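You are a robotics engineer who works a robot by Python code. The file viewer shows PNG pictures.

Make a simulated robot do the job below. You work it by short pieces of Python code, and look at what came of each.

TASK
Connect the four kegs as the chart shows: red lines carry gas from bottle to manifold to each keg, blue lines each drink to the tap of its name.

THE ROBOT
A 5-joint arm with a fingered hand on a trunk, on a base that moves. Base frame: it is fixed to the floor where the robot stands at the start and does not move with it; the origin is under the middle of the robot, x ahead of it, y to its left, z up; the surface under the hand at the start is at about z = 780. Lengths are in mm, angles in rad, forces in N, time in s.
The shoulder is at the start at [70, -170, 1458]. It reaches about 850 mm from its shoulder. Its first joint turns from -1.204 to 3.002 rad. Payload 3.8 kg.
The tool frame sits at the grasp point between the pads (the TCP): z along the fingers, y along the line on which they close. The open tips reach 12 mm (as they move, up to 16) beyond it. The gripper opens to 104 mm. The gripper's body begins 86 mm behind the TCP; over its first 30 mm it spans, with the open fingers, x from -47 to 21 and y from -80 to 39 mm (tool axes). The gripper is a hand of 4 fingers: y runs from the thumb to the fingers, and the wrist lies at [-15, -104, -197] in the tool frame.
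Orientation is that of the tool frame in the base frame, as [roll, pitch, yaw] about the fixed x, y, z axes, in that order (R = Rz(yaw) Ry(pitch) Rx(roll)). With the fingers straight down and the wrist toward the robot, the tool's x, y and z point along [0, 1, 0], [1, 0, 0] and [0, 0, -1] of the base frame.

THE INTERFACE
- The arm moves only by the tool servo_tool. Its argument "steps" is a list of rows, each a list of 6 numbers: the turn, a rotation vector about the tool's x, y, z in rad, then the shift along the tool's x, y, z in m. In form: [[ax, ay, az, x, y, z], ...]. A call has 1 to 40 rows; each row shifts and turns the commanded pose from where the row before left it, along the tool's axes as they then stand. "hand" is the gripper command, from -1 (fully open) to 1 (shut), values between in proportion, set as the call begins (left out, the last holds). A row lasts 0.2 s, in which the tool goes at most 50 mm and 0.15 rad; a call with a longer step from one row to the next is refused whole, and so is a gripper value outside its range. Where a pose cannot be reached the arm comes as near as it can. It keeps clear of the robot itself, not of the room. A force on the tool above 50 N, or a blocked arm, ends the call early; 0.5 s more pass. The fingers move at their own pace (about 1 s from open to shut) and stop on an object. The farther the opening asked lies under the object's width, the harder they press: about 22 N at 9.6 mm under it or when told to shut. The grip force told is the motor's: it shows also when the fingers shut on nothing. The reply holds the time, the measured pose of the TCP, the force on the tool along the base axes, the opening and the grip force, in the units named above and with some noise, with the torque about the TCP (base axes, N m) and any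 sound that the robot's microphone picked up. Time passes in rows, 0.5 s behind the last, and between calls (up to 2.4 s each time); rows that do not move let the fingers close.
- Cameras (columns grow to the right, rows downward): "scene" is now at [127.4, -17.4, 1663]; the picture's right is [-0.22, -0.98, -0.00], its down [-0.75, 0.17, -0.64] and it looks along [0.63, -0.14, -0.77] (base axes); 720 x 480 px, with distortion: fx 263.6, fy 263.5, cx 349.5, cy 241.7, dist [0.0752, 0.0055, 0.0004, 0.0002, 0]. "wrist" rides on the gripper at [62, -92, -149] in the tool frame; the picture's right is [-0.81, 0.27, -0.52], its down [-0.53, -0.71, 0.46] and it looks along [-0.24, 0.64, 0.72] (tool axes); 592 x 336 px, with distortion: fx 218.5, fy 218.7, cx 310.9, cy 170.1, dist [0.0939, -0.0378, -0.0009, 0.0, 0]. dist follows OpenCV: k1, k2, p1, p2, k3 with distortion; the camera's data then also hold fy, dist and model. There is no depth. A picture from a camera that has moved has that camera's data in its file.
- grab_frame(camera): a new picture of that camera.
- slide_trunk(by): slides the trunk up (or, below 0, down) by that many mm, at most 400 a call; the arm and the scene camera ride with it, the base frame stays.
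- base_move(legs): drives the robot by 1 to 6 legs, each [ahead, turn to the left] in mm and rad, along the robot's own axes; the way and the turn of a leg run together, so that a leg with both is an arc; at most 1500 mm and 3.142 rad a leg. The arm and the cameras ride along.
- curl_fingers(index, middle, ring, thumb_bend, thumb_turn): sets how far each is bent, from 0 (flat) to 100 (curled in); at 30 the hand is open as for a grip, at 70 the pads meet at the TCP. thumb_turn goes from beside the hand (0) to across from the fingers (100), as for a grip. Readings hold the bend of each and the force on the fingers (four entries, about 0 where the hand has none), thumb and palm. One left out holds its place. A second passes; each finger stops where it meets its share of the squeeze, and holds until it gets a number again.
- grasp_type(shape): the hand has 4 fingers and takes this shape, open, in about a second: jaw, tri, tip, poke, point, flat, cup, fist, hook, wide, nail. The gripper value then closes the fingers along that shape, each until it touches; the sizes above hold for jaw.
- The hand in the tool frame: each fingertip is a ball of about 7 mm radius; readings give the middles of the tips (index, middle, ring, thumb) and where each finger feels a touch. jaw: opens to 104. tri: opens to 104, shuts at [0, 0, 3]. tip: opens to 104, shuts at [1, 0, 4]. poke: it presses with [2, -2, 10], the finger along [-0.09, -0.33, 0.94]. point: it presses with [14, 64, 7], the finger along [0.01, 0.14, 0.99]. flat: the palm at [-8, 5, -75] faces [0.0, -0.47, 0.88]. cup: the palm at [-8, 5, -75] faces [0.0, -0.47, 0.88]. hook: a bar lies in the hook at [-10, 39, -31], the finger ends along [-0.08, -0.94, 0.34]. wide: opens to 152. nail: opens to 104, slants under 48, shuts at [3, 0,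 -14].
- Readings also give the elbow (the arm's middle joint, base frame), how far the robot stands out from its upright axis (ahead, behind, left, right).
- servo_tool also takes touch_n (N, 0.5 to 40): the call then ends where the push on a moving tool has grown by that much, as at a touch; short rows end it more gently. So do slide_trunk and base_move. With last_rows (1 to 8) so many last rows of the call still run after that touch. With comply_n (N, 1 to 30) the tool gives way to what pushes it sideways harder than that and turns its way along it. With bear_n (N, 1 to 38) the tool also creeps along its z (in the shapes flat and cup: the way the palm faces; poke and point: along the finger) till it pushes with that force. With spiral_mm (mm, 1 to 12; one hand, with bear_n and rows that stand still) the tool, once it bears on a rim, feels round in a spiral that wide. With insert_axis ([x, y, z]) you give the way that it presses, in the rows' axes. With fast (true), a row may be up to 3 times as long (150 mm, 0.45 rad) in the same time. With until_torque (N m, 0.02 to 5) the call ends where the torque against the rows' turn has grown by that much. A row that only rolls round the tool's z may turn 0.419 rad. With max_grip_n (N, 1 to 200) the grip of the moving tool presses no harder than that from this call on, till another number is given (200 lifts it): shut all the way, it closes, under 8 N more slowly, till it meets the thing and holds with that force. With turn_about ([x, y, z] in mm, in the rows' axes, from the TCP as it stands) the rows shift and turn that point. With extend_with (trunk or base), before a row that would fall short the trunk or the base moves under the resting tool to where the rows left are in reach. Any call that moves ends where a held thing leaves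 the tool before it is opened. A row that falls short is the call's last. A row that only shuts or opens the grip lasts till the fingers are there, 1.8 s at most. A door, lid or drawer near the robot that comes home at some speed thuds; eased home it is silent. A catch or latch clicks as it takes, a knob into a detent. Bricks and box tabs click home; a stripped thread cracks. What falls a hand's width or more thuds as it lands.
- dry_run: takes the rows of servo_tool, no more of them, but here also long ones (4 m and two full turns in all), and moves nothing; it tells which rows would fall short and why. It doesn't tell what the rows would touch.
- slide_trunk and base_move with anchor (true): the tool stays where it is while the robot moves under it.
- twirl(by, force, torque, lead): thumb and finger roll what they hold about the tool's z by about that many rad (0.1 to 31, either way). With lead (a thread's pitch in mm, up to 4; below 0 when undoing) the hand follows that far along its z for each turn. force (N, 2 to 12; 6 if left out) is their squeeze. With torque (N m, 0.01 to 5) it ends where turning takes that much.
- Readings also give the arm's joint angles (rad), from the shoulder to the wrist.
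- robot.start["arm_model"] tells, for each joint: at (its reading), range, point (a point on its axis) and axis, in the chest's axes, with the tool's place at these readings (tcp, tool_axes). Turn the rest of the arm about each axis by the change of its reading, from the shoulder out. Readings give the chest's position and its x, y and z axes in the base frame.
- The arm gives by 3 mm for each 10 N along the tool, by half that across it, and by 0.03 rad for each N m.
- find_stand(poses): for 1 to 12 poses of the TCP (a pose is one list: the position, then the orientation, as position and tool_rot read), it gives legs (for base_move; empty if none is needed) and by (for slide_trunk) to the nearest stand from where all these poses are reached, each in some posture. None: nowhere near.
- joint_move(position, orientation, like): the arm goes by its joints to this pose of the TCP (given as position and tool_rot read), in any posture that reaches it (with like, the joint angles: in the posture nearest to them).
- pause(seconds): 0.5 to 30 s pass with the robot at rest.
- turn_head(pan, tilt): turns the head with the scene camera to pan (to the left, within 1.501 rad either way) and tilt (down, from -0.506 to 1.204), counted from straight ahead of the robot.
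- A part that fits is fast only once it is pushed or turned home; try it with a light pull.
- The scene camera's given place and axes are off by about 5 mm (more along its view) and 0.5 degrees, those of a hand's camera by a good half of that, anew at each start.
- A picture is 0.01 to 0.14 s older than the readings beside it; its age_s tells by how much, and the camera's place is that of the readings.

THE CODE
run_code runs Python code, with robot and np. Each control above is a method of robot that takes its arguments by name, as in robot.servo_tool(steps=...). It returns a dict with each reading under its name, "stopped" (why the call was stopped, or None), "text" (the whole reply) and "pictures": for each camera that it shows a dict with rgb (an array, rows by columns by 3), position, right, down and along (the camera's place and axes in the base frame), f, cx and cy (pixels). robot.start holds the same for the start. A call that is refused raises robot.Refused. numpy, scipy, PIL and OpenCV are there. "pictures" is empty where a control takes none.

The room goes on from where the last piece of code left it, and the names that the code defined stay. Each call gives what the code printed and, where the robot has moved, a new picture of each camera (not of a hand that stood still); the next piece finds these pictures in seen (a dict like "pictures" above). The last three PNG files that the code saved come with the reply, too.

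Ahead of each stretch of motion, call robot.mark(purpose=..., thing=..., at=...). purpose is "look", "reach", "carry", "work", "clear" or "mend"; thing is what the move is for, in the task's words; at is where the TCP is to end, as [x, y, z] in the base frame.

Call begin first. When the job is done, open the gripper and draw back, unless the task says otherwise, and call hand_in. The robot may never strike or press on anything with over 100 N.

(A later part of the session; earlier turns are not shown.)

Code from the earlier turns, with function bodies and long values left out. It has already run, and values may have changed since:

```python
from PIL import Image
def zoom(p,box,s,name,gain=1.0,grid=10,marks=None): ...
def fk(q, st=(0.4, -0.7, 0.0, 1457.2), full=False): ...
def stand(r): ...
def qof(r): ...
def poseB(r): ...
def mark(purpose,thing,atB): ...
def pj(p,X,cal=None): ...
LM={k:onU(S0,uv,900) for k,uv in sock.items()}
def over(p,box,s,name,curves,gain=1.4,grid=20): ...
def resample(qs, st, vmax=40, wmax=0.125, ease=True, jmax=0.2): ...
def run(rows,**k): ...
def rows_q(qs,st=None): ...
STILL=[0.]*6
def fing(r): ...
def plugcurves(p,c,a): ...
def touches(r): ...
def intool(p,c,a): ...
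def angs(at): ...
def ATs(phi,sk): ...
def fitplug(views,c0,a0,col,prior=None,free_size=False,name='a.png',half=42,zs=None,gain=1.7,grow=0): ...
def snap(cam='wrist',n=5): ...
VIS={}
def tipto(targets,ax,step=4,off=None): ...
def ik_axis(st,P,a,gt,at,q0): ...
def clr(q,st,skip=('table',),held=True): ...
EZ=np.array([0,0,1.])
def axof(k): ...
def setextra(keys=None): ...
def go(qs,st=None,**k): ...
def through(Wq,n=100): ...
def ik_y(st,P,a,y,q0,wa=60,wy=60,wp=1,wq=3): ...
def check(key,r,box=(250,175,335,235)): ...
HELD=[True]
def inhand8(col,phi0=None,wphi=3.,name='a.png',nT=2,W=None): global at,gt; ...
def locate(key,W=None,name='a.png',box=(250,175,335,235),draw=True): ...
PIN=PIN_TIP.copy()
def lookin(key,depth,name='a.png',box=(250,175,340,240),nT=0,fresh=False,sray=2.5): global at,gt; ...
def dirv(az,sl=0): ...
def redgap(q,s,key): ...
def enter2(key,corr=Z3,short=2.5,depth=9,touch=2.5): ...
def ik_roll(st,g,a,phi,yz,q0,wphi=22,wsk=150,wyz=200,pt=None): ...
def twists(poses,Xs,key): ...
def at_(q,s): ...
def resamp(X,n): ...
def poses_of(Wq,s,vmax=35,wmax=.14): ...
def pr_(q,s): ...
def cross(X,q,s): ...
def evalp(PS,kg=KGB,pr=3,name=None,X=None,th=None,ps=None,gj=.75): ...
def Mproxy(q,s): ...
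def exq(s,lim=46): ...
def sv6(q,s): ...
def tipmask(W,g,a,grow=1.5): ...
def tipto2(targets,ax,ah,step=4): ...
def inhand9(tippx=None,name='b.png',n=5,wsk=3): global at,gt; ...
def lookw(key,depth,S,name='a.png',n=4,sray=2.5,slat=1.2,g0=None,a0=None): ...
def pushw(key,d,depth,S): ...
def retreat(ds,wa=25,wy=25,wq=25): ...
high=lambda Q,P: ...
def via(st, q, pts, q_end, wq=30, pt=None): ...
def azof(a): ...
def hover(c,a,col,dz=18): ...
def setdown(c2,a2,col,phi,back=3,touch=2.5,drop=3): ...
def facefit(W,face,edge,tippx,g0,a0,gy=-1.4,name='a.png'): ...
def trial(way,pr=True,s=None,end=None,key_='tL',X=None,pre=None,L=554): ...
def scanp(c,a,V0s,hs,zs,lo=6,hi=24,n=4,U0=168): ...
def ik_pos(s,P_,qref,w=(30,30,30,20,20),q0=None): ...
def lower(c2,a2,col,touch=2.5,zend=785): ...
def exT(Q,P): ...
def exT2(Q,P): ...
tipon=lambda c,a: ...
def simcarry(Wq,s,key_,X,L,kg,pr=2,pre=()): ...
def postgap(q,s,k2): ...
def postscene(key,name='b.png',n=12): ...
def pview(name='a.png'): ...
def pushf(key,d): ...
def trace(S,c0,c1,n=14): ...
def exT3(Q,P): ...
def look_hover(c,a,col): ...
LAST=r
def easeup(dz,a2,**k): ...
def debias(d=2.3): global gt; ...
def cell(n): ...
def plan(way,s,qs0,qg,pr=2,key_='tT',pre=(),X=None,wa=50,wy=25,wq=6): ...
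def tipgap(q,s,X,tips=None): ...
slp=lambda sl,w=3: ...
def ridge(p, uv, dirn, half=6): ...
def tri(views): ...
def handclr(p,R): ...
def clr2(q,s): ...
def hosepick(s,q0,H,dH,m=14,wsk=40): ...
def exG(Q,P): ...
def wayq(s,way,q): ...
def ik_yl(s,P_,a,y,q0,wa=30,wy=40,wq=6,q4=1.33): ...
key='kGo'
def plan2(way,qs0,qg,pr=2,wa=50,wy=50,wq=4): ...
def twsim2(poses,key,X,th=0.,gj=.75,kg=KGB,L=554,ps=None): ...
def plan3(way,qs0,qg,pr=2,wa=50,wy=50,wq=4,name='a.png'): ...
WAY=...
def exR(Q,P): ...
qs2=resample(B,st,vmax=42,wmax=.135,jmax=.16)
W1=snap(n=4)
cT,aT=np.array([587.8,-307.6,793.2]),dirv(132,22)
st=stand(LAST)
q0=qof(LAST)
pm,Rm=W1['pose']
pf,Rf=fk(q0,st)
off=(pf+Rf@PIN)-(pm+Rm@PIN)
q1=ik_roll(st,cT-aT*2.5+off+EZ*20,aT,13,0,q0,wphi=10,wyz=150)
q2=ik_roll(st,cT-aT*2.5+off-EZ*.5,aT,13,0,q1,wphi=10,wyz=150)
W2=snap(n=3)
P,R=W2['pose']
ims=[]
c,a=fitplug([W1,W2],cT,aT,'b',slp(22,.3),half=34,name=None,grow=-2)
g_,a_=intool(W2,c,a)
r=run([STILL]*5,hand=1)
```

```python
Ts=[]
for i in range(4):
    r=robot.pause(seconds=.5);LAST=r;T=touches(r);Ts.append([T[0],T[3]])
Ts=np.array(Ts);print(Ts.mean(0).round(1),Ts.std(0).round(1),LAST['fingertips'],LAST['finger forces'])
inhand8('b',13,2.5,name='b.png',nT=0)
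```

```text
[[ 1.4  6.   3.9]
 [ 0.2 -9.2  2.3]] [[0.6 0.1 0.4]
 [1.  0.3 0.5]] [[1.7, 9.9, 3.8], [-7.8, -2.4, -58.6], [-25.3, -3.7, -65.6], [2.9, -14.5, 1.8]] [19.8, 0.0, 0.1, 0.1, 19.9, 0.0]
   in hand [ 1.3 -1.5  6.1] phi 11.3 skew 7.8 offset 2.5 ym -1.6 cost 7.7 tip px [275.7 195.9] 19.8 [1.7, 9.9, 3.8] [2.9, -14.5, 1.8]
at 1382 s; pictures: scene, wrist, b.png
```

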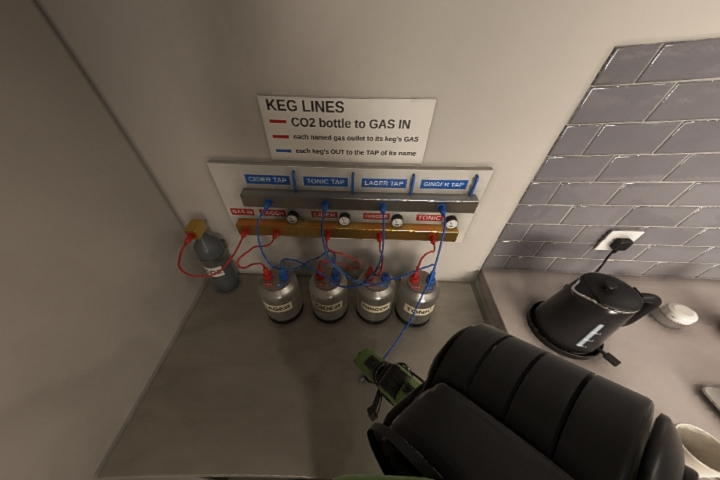

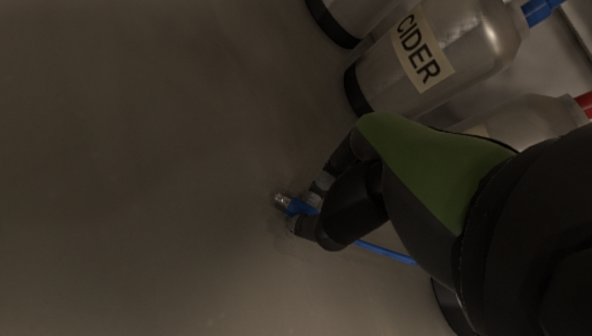

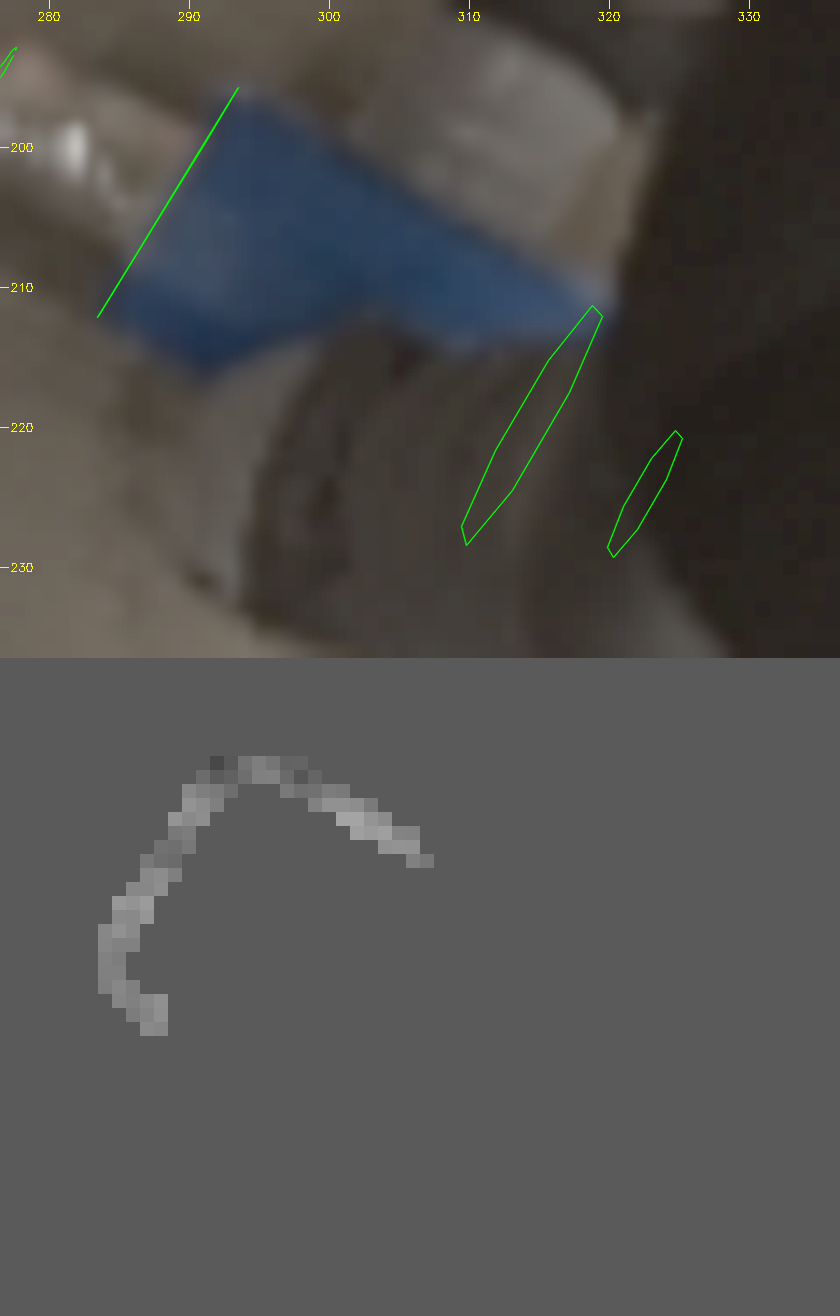

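```python
gt,at=np.array([1.5,-1.9,4.8]),ATs(13,3);st=stand(LAST);q0=qof(LAST);setextra(['R5','R2','R1','R3','B4','B3','R4','B2'])
qg,e=ik_axis(st,LM[key]+EZ*44,-EZ,gt,ATs(14,4),[-.43,.9,1.28,.69,-.64]);print(qg.round(2),fk(qg,st)[1][:,1].round(2))
Wq=[q0]
for P_,a_,y_ in WAY: Wq.append(ik_y(st,P_,a_,y_,Wq[-1],wa=50,wy=50,wq=4))
Wq.append(qg);qs=resample(through(Wq),st,vmax=28,wmax=.11);print(len(qs),qs[:,3].max(),[clr(q,st)[:2] for q in qs[-8:]])
mark('carry','the blue GINGER line to the GINGER keg OUT post',fk(qg,st)[0])
r=go(qs);fing(r)
if not r['stopped']: at=ATs(14,4);inhand8('b',14,4,name='b.png',nT=0);locate(key)
```

```text
[-0.47  0.94  1.36  0.58 -0.64] [-0.39  0.92 -0.07]
28 1.1510060361751435 [(60, 'x7'), (44, 'x7'), (25, 'x6'), (10, 'x6'), (-1, 'x6'), (-7, 'x6'), (-3, 'x7'), (-5, 'x7')]
t=1388.1 stop=None P=[ 819.3 -362.1 1036.3] F=[-0.3  0.6 -0.4] T=[ 0.01 -0.04  0.  ] w=9.0 gf=21.7 q=[-0.464  0.925  1.347  0.585 -0.66 ] st=[ 169.955 -300.695    0.748 1470.4  ]
    ['touch: [[1.2, 7.2, 3.7], -, -, [-0.8, -9.3, 1.6]]', "joints allow a turn about the tool's z of: [0.0, 0.0]"]
   tips [[1.7, 9.9, 3.8], [-7.8, -2.4, -58.6], [-25.3, -3.7, -65.6], [-0.9, -13.4, 1.9]] forces [20.8, 0.0, 0.0, 0.0, 20.6, 0.0] bend [66.0, 100.0, 100.0, 64.0, 100.0]
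   in hand [-1.5 -1.1  6.4] phi 19.1 skew -2.2 offset 3.5 ym -1.2 cost 21.0 tip px [275.5 203.5] 20.8 [1.7, 9.9, 3.8] [-0.9, -13.4, 1.9]
post [ 0.408 -1.943 -0.461  0.002  0.    -0.002  0.084  0.194] 6.0
   tip-sock [ 4.7 -1.4 19.3] along 1.8 across 4.6 axis [ 0.129 -0.064 -0.99 ] ray [ 0.61  0.78 -0.16] local [ 0.7 -2.1 -0.2]
at 1389 s; pictures: scene, wrist, b.png, a.png
```

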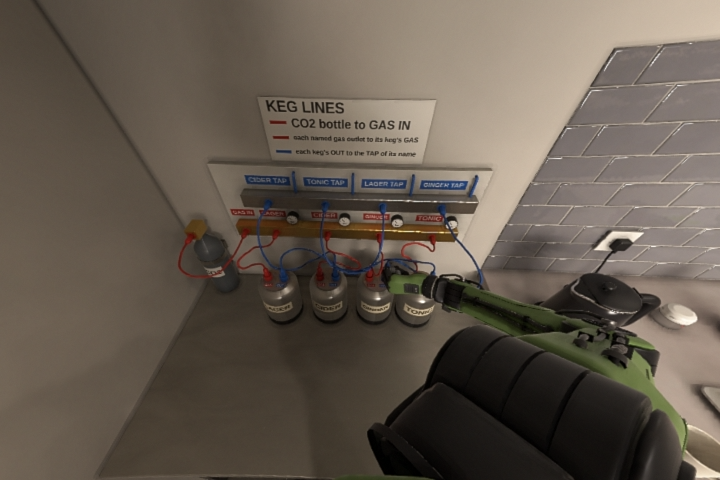

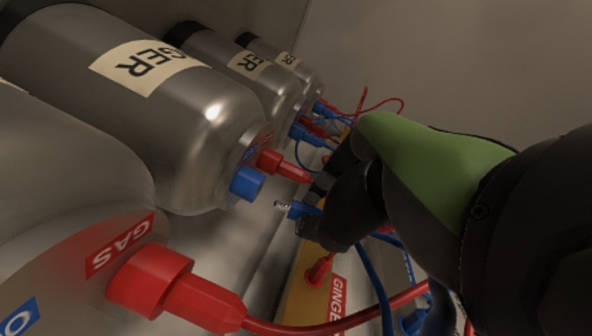

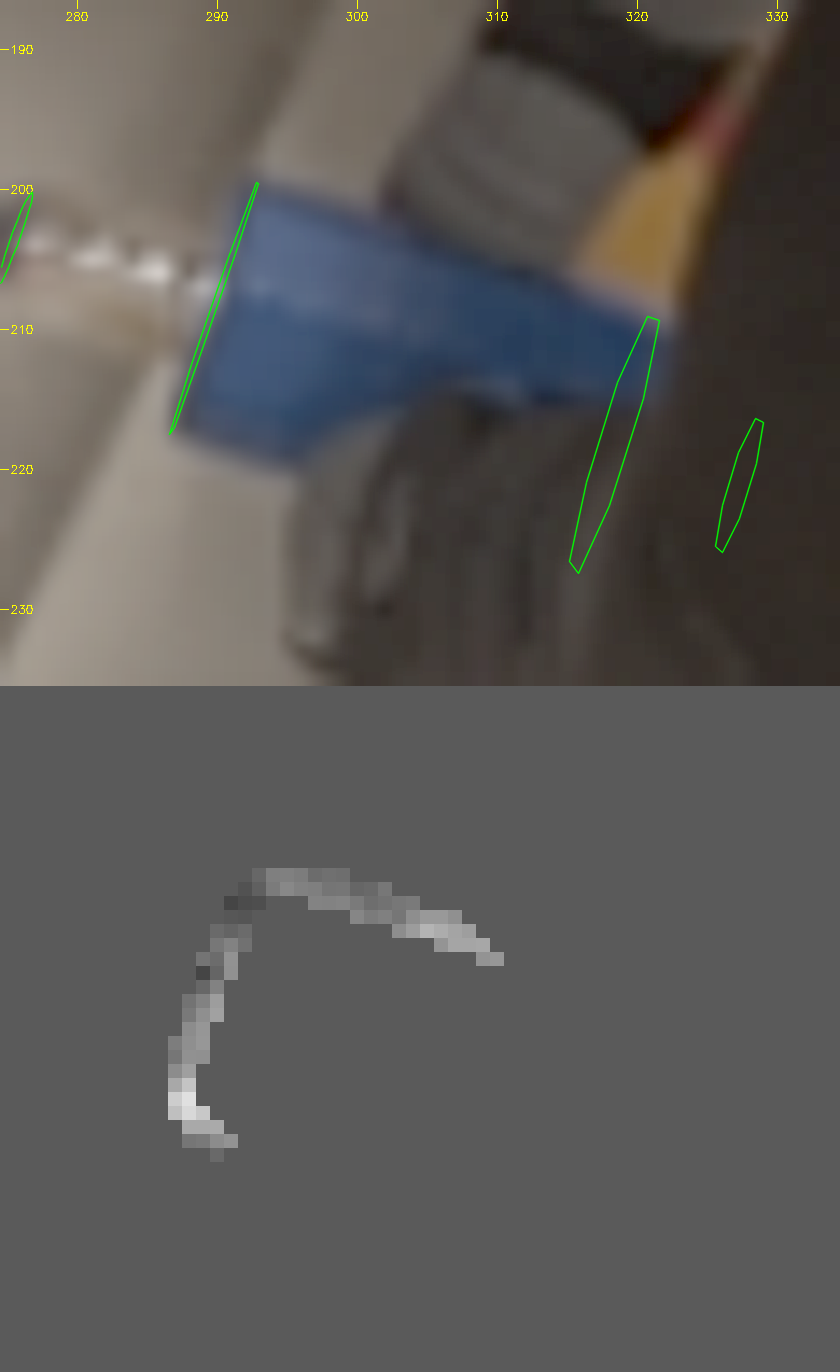

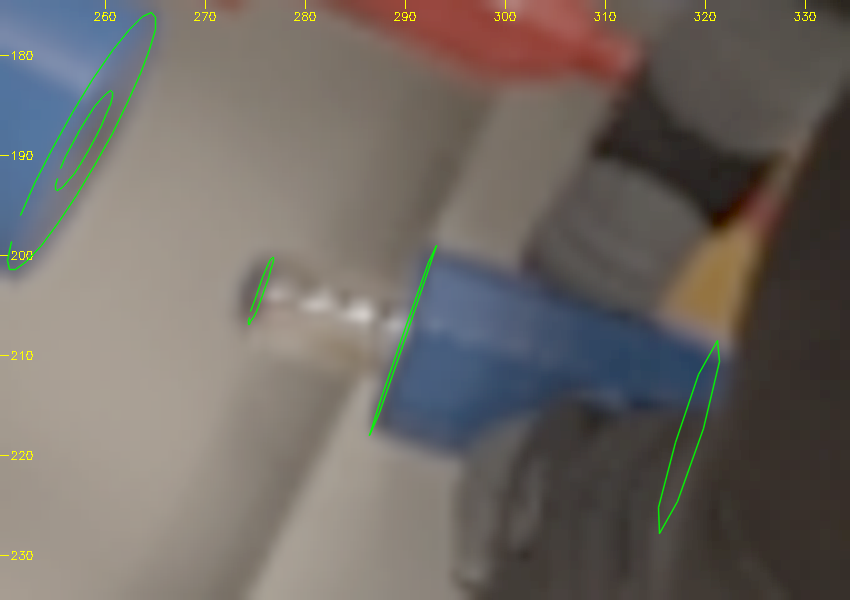

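```python
zoom(seen['scene'],(310,190,500,320),7,'a.png',1.7,10);zoom(VIS['W'],(280,80,500,336),4.2,'b.png',2.,20);None
```

```text
at 1389 s; pictures: a.png, b.png
```

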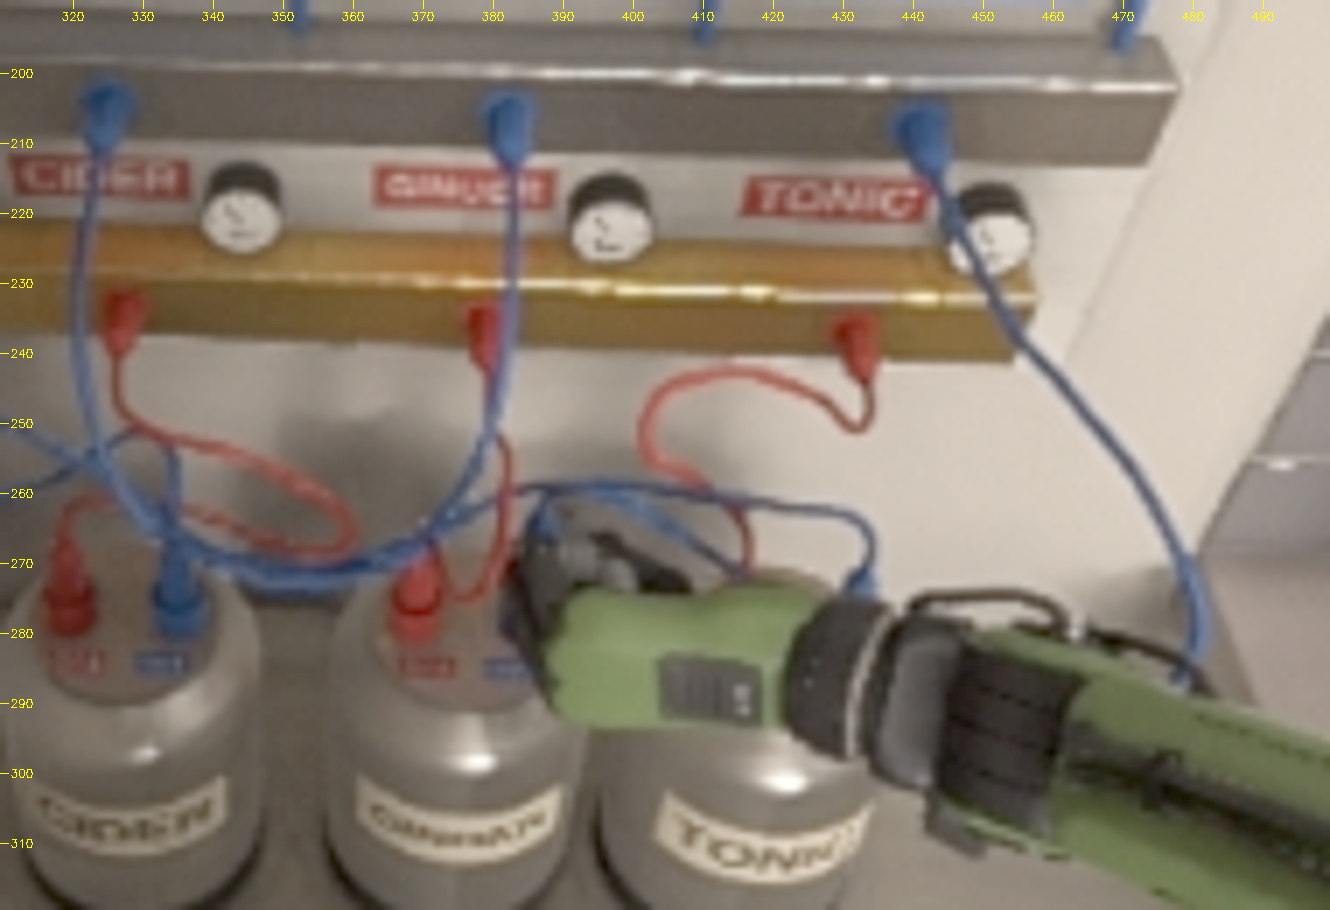

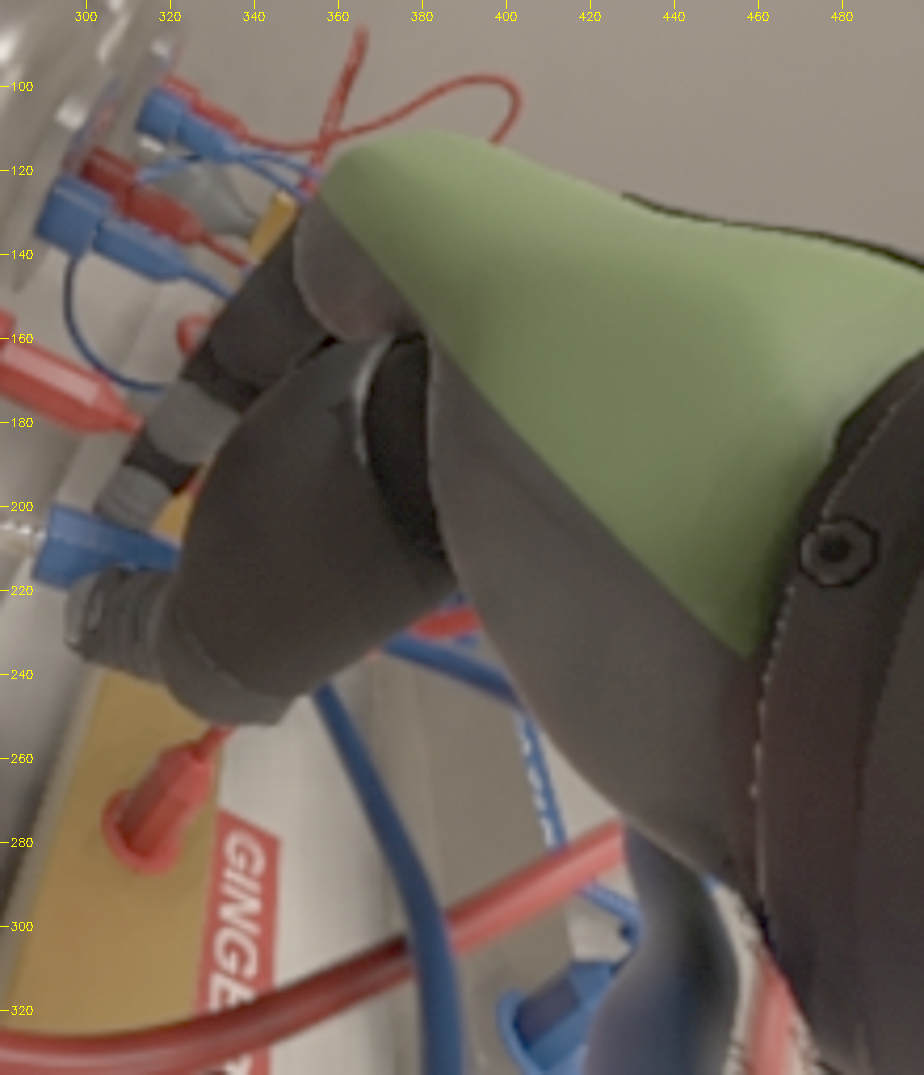

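```python
at=ATs(20,-2.5);debias(2.3);locate(key,draw=False)
ax=axof(key);qs=tipto([LM[key]-ax*3.5+VIS['rd']*1.0],ax,5);print(np.round(qs[-1],2),redgap(qs[-1],st,key));mark('work','the blue GINGER plug into the GINGER keg OUT post',fk(qs[-1],stand(LAST))[0]+ax*15)
r=run(rows_q(qs));inhand8('b',20,2.5,name=None,nT=0);debias(2.3);locate(key);postscene(key,n=6)
```

```text
post [ 0.408 -1.943 -0.461  0.002  0.    -0.002  0.084  0.194] 6.0
   tip-sock [ 3.8 -3.2 19.1] along -0.2 across 4.9 axis [ 0.145 -0.063 -0.987] ray [ 0.61  0.78 -0.16] local [ 0.7 -2.1 -0.2]
[-0.44  0.89  1.36  0.51 -0.51] (np.float64(28.9), 19)
t=1390.2 stop=None P=[ 818.5 -358.9 1021.1] F=[ 0.1 -0.7  0.3] T=[ 0.   -0.02 -0.01] w=9.0 gf=21.9 q=[-0.45   0.902  1.368  0.501 -0.494] st=[ 170.936 -301.276    0.748 1468.3  ]
    ['touch: [[1.0, 5.7, 4.2], -, -, [-0.2, -9.7, 2.8]]', "joints allow a turn about the tool's z of: [0.0, 0.0]"]
   in hand [-1.1 -1.7  6.1] phi 23.2 skew 2.6 offset 3.1 ym -1.9 cost 20.3 tip px [275.9 202.7] 20.3 [1.7, 9.9, 3.8] [-0.3, -14.7, 2.5]
post [ 0.797 -0.644 -0.411  0.002  0.    -0.001 -0.039 -0.032] 5.0
   tip-sock [0.6 4.3 2.9] along 3.5 across -2.6 axis [ 0.019  0.102 -0.995] ray [ 0.69  0.71 -0.12] local [ 0.9 -0.7 -0.2]
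px/mm along [-0.24 -0.18] across [ 0.21 -0.17]
at 1390 s; pictures: scene, wrist, a.png, b.png
```

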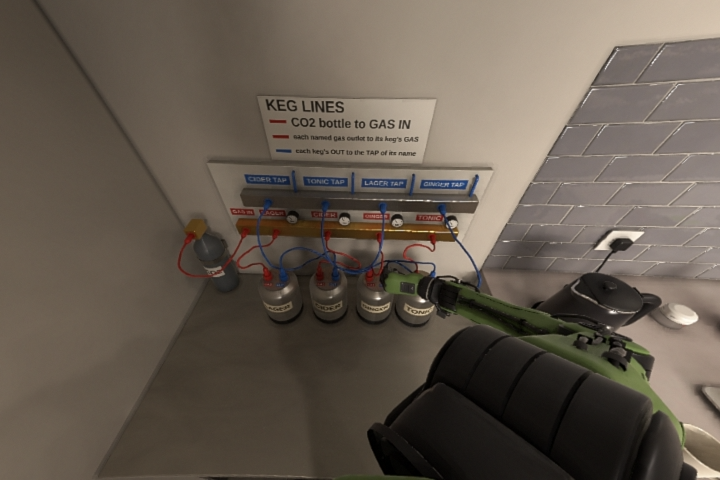

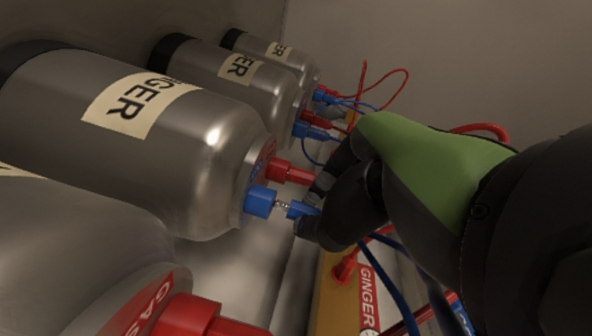

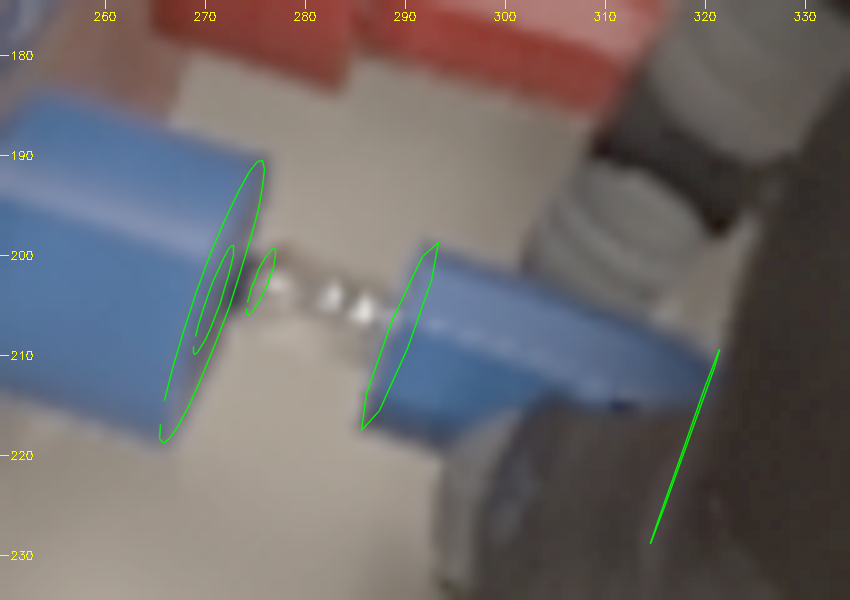

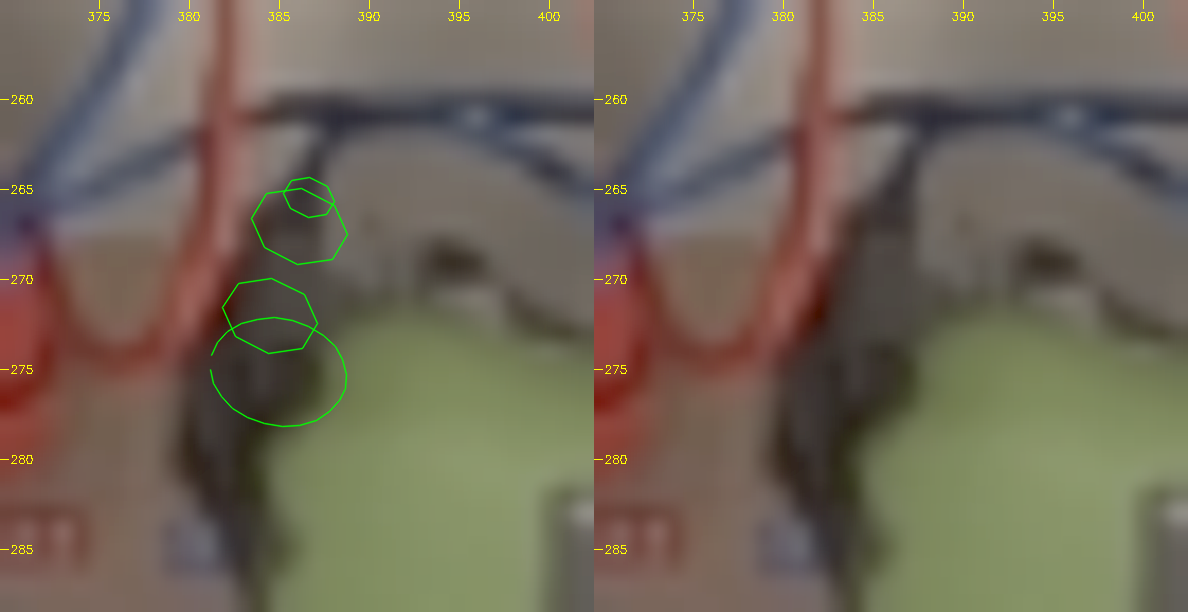

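```python
at=ATs(22.2,1.2);locate(key,draw=False)
r=enter2(key,corr=VIS['rd']*1.0-VIS['lat']*.2,short=2.2)
F,M=check(key,r);pview('b.png')
```

```text
post [ 0.798 -0.644 -0.406  0.002  0.    -0.001 -0.039 -0.032] 5.0
   tip-sock [0.3 3.5 2.8] along 2.7 across -2.3 axis [ 0.01   0.073 -0.997] ray [ 0.69  0.71 -0.12] local [ 0.9 -0.7 -0.2]
t=1392.1 stop=stopped in row 7: the force on the tool changed by as much as was asked; the commanded pose now lies on the row's line, as far along as the tool got P=[ 819.8 -357.8 1017.7] F=[ 0.   0.7 -0.2] T=[-0.01  0.01 -0.01] w=9.0 gf=21.7 q=[-0.463  0.909  1.428  0.372 -0.513] st=[ 170.638 -301.314    0.748 1468.3  ]
    ['touch: [[0.6, 6.2, 3.7], -, -, [0.5, -10.3, 3.0]]', "joints allow a turn about the tool's z of: [0.0, 0.0]", "stopped in row 7: the force on the tool changed by as much as was asked; the commanded pose now lies on the row's line, as far along as the tool got"]
   depth 0.6
   F [-0.4  0.3  0.7] M [-10. -16.  -5.] [] tip-sock [ 1.6  0.6 -1.6] 20.2
at 1393 s; pictures: scene, wrist, a.png, b.png
```

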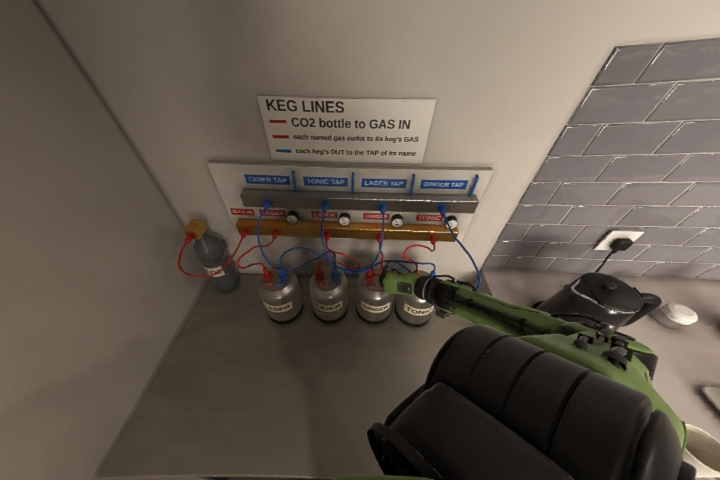

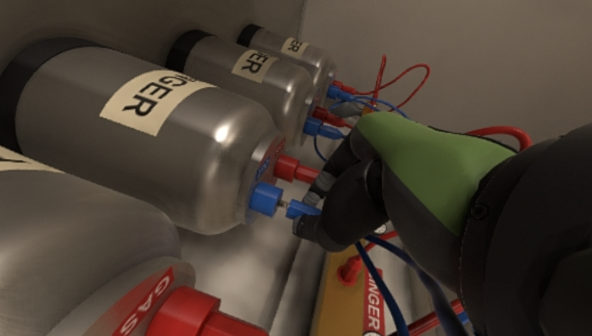

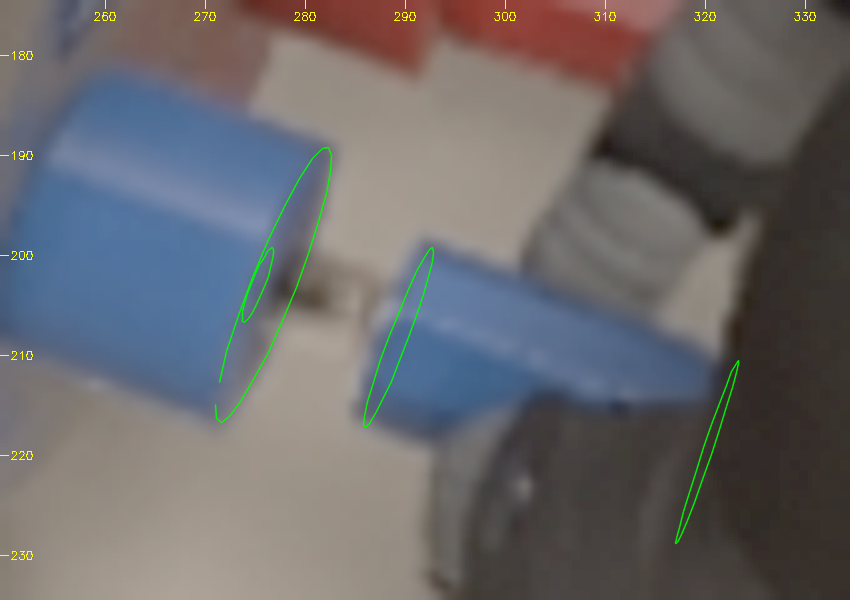

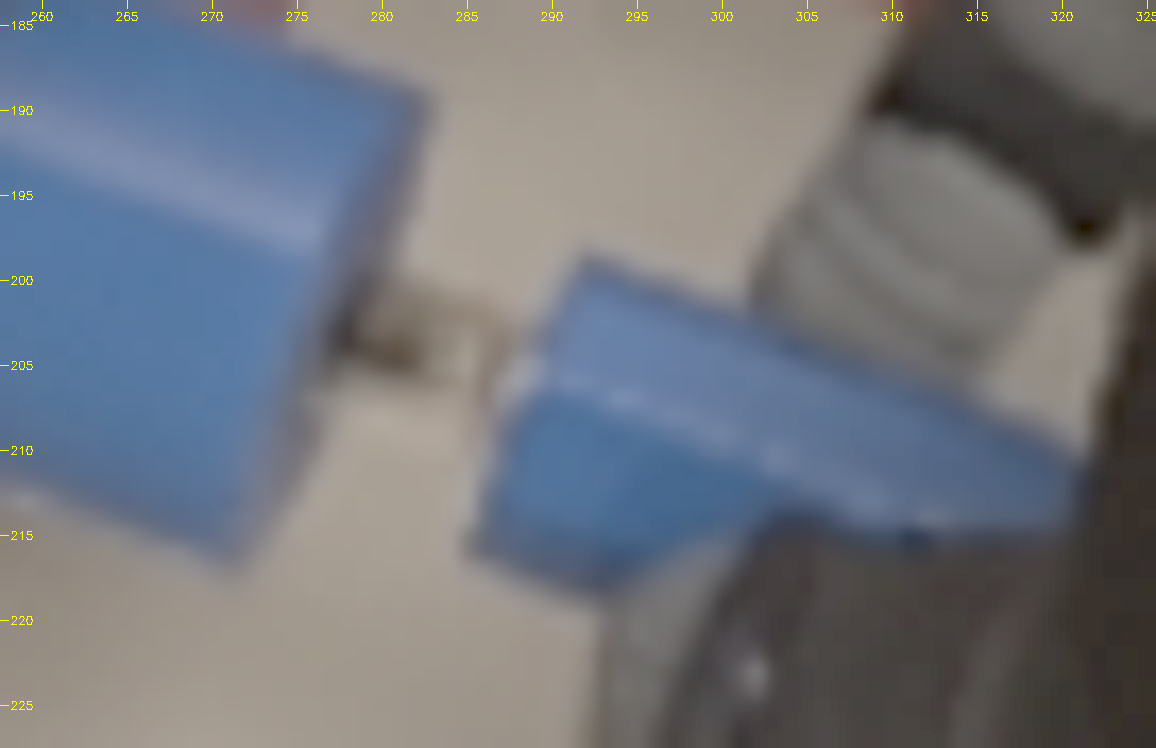

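```python
gt,at=np.array([0.2,-2.6,4.3]),ATs(22,2)
F,M,sn=pushf(key,-EZ*4.2);lookin(key,4.5,name='b.png')
```

```text
cmd [-0.  -0.  -4.2] F [-0.4  1.   3. ] M [-11. -57.   1.] [] [1.7, 9.9, 3.8] [0.1, -14.5, 2.0] 21.6 None []
   in hand [-0.5 -2.2  4.4] phi 21.8 skew -0.1 tip-sock [ 0.8  0.8 -5.6] lean [-0.1  0.5 -0. ] along 0.3 across -0.5 cost 12.4
at 1395 s; pictures: scene, wrist, a.png, b.png
```

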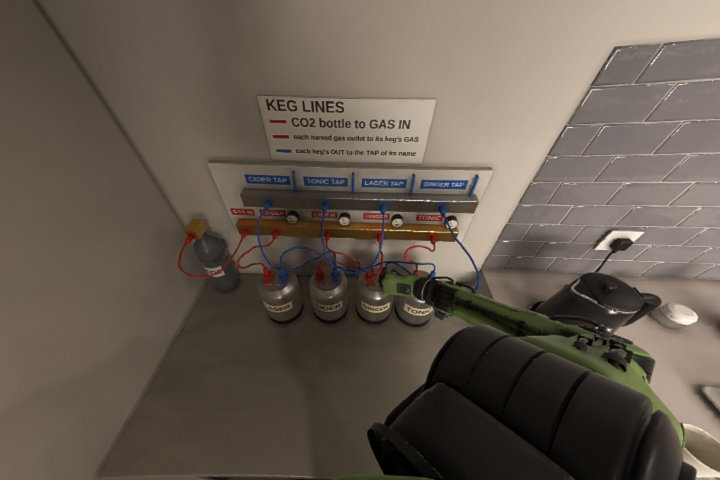

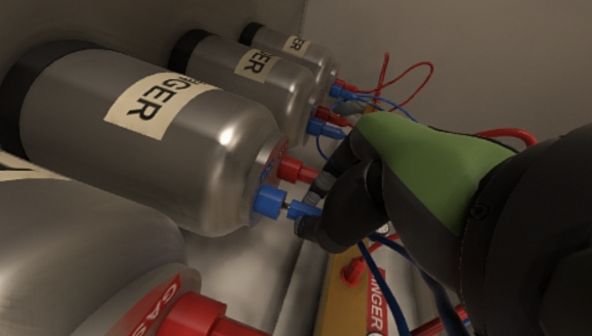

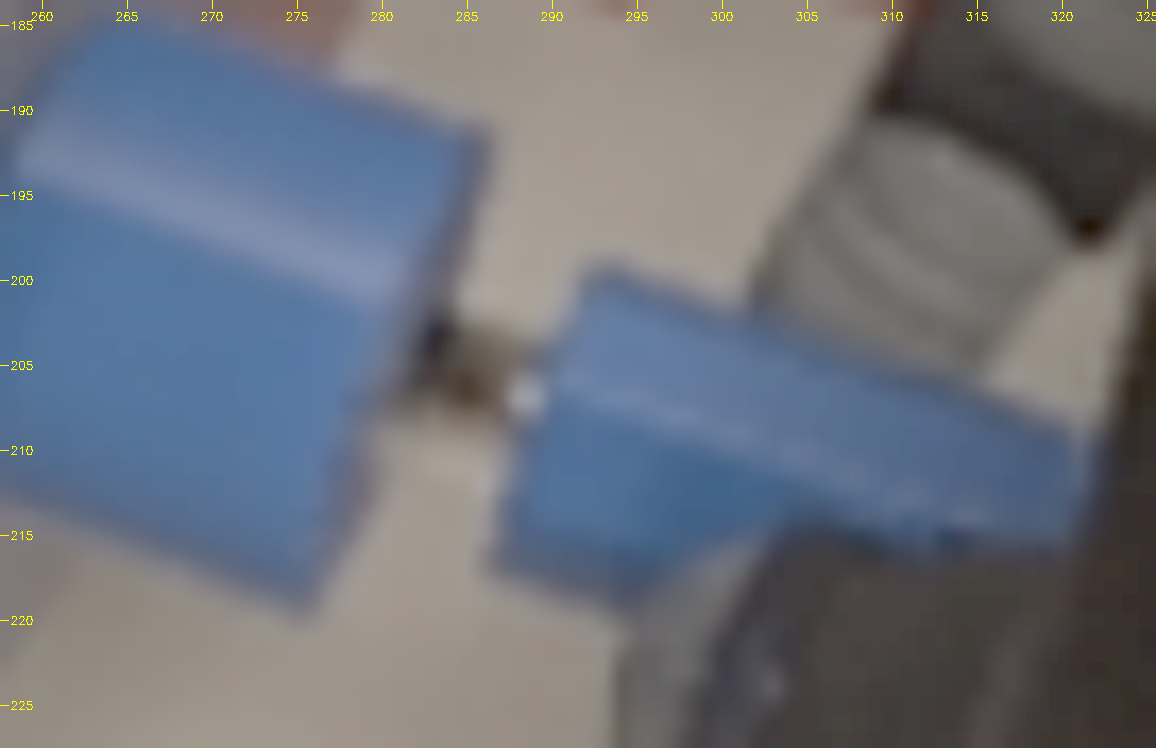

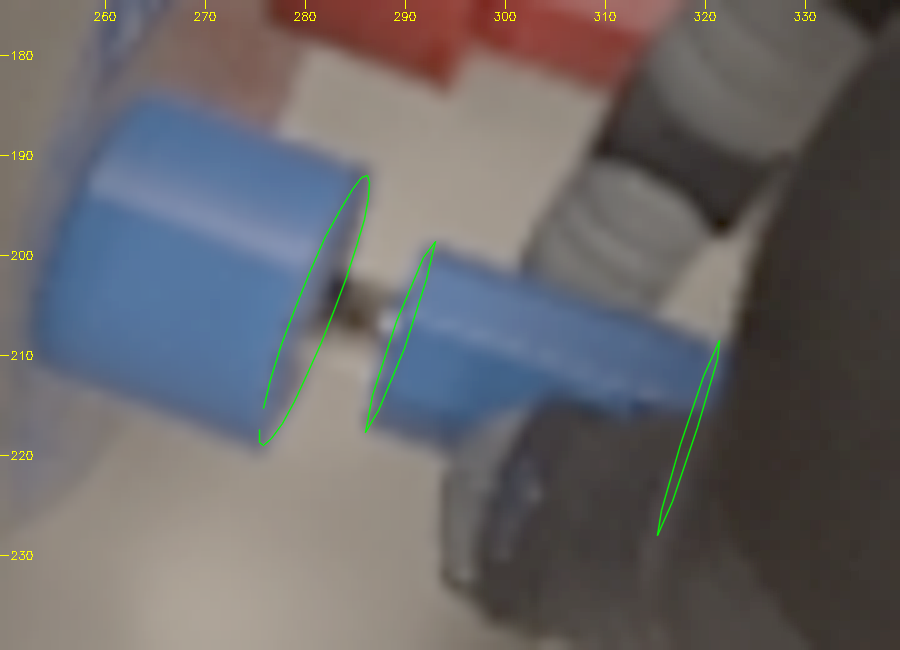

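```python
F,M,sn=pushf(key,-EZ*6.8+VIS['lat']*.7+VIS['rd']*.1)
if not sn: lookin(key,8,name='b.png')
```

```text
cmd [ 0.5 -0.4 -6.8] F [-1.9 -2.3 14.6] M [150. -75. -16.] [] [1.7, 9.9, 3.8] [-1.8, -14.3, 2.1] 18.2 None []
   in hand [-2.6 -2.6  4.1] phi 20.8 skew -2.4 tip-sock [ 1.   0.9 -6.2] lean [ 0.   1.2 -0. ] along 0.8 across -0.9 cost 19.1
at 1396 s; pictures: scene, wrist, a.png, b.png
```

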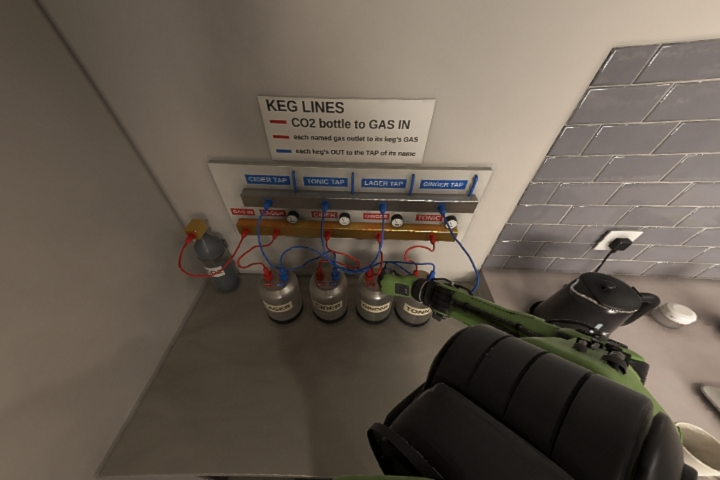

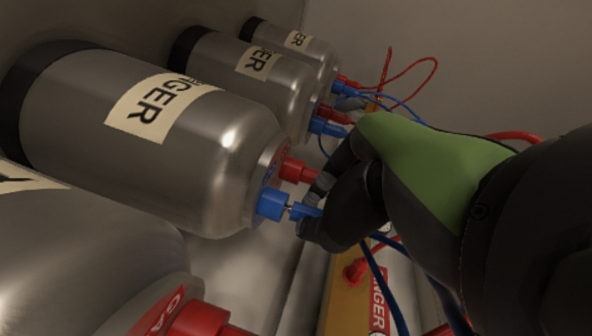

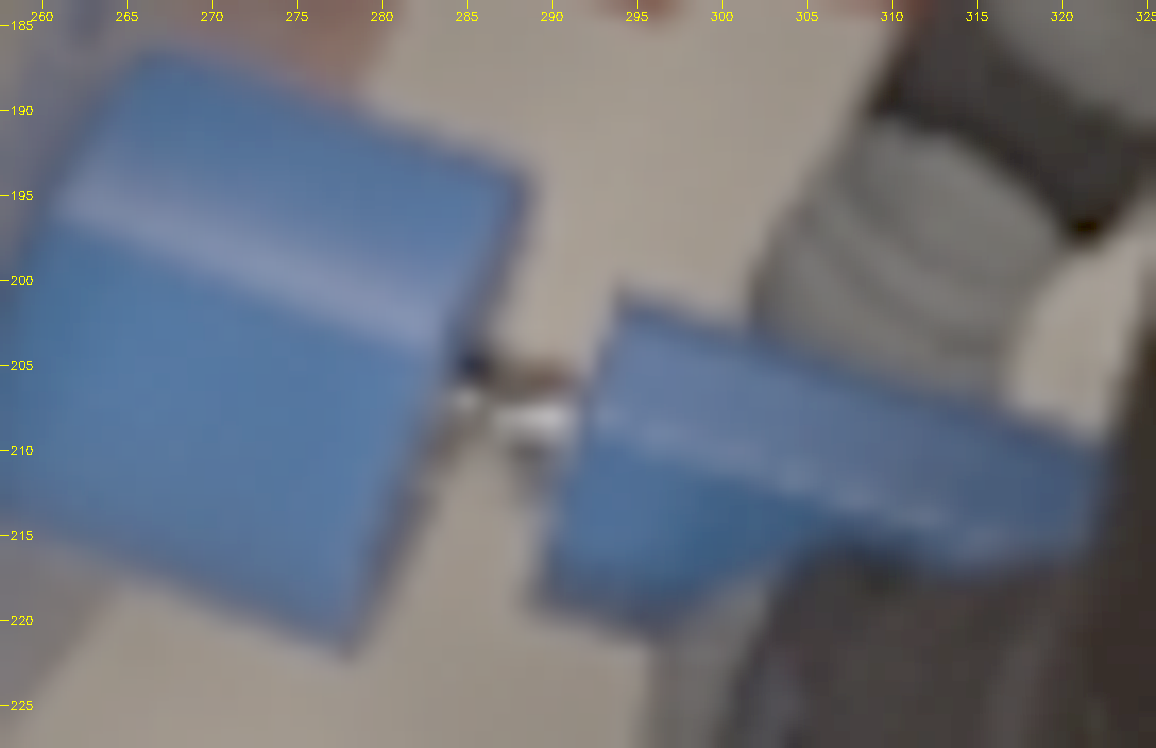

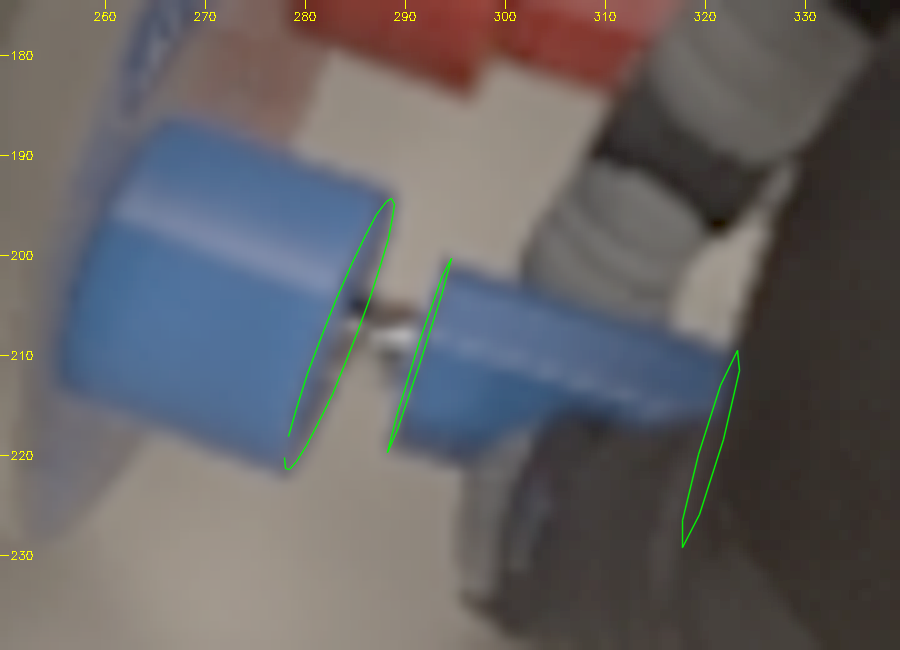

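```python
lookin(key,7,name='b.png')
from PIL import Image
W=snap(n=3)
print(W.keys())
Image.fromarray(W['rgb'].astype(np.uint8)).resize((1184,672),Image.LANCZOS).save('w.png')
```

```text
   in hand [-2.6 -2.5  4.3] phi 20.3 skew -2.4 tip-sock [ 0.9  0.9 -6.3] lean [ 0.2  1.3 -0. ] along 1.0 across -0.8 cost 21.4
dict_keys(['position', 'right', 'down', 'along', 'f', 'cx', 'cy', 'fy', 'dist', 'model', 'age_s', 'rgb', 'cam', 'r', 'pose', 'tips'])
at 1396 s; pictures: b.png, w.png
```

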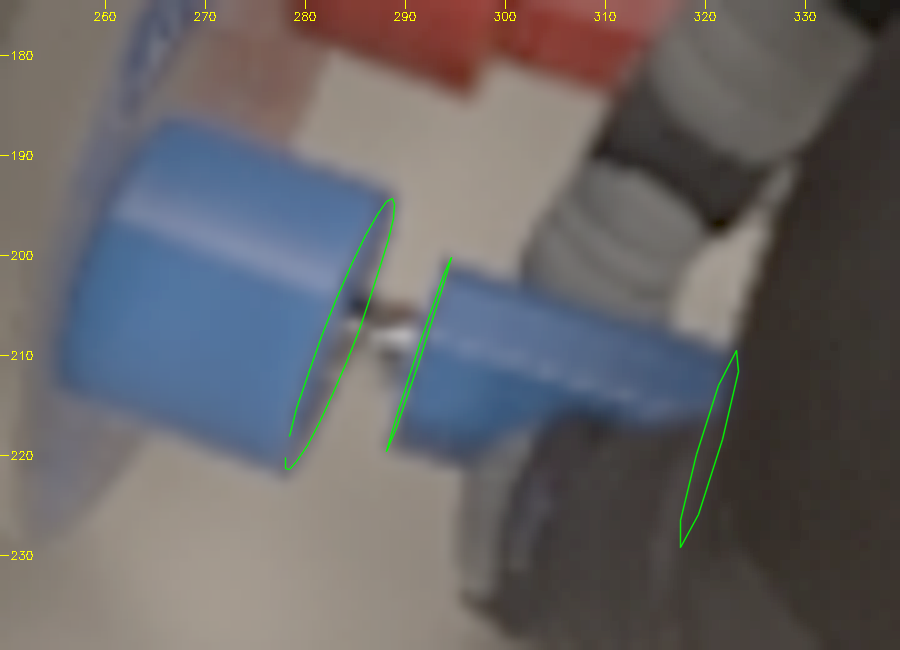

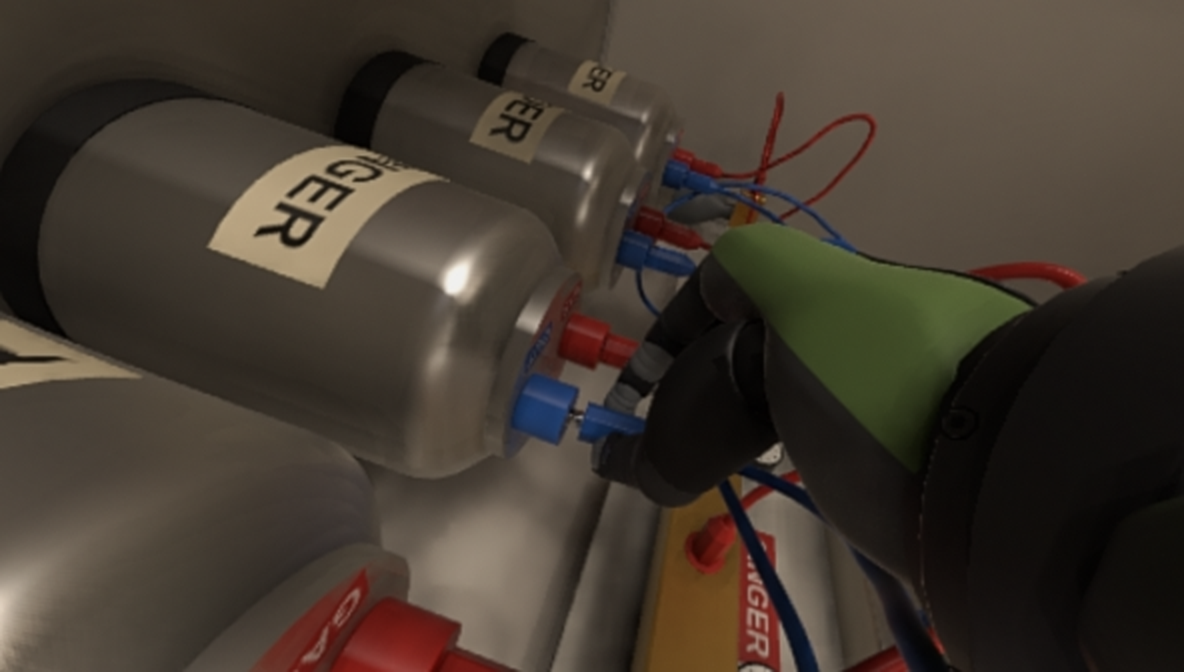

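```python
mark('work','press the blue GINGER line into the OUT post of the GINGER keg',poseB(LAST)[0]+np.array([-1,-2.5,-5]))
F,M,sn=pushf(key,np.array([-1.0,-2.6,0.3]))
if not sn: lookin(key,7,name='b.png')
```

```text
cmd [-1.  -2.6  0.3] F [-1.1  2.2  9.8] M [ 32. -50.   5.] [] [1.7, 9.9, 3.8] [-0.2, -14.1, 2.0] 21.8 None []
   in hand [-1.8 -1.7  5.2] phi 16.4 skew -1.7 tip-sock [-0.1  0.3 -8.1] lean [ 1.5  1.4 -0. ] along 2.0 across -0.0 cost 14.0
at 1398 s; pictures: scene, wrist, a.png, b.png
```

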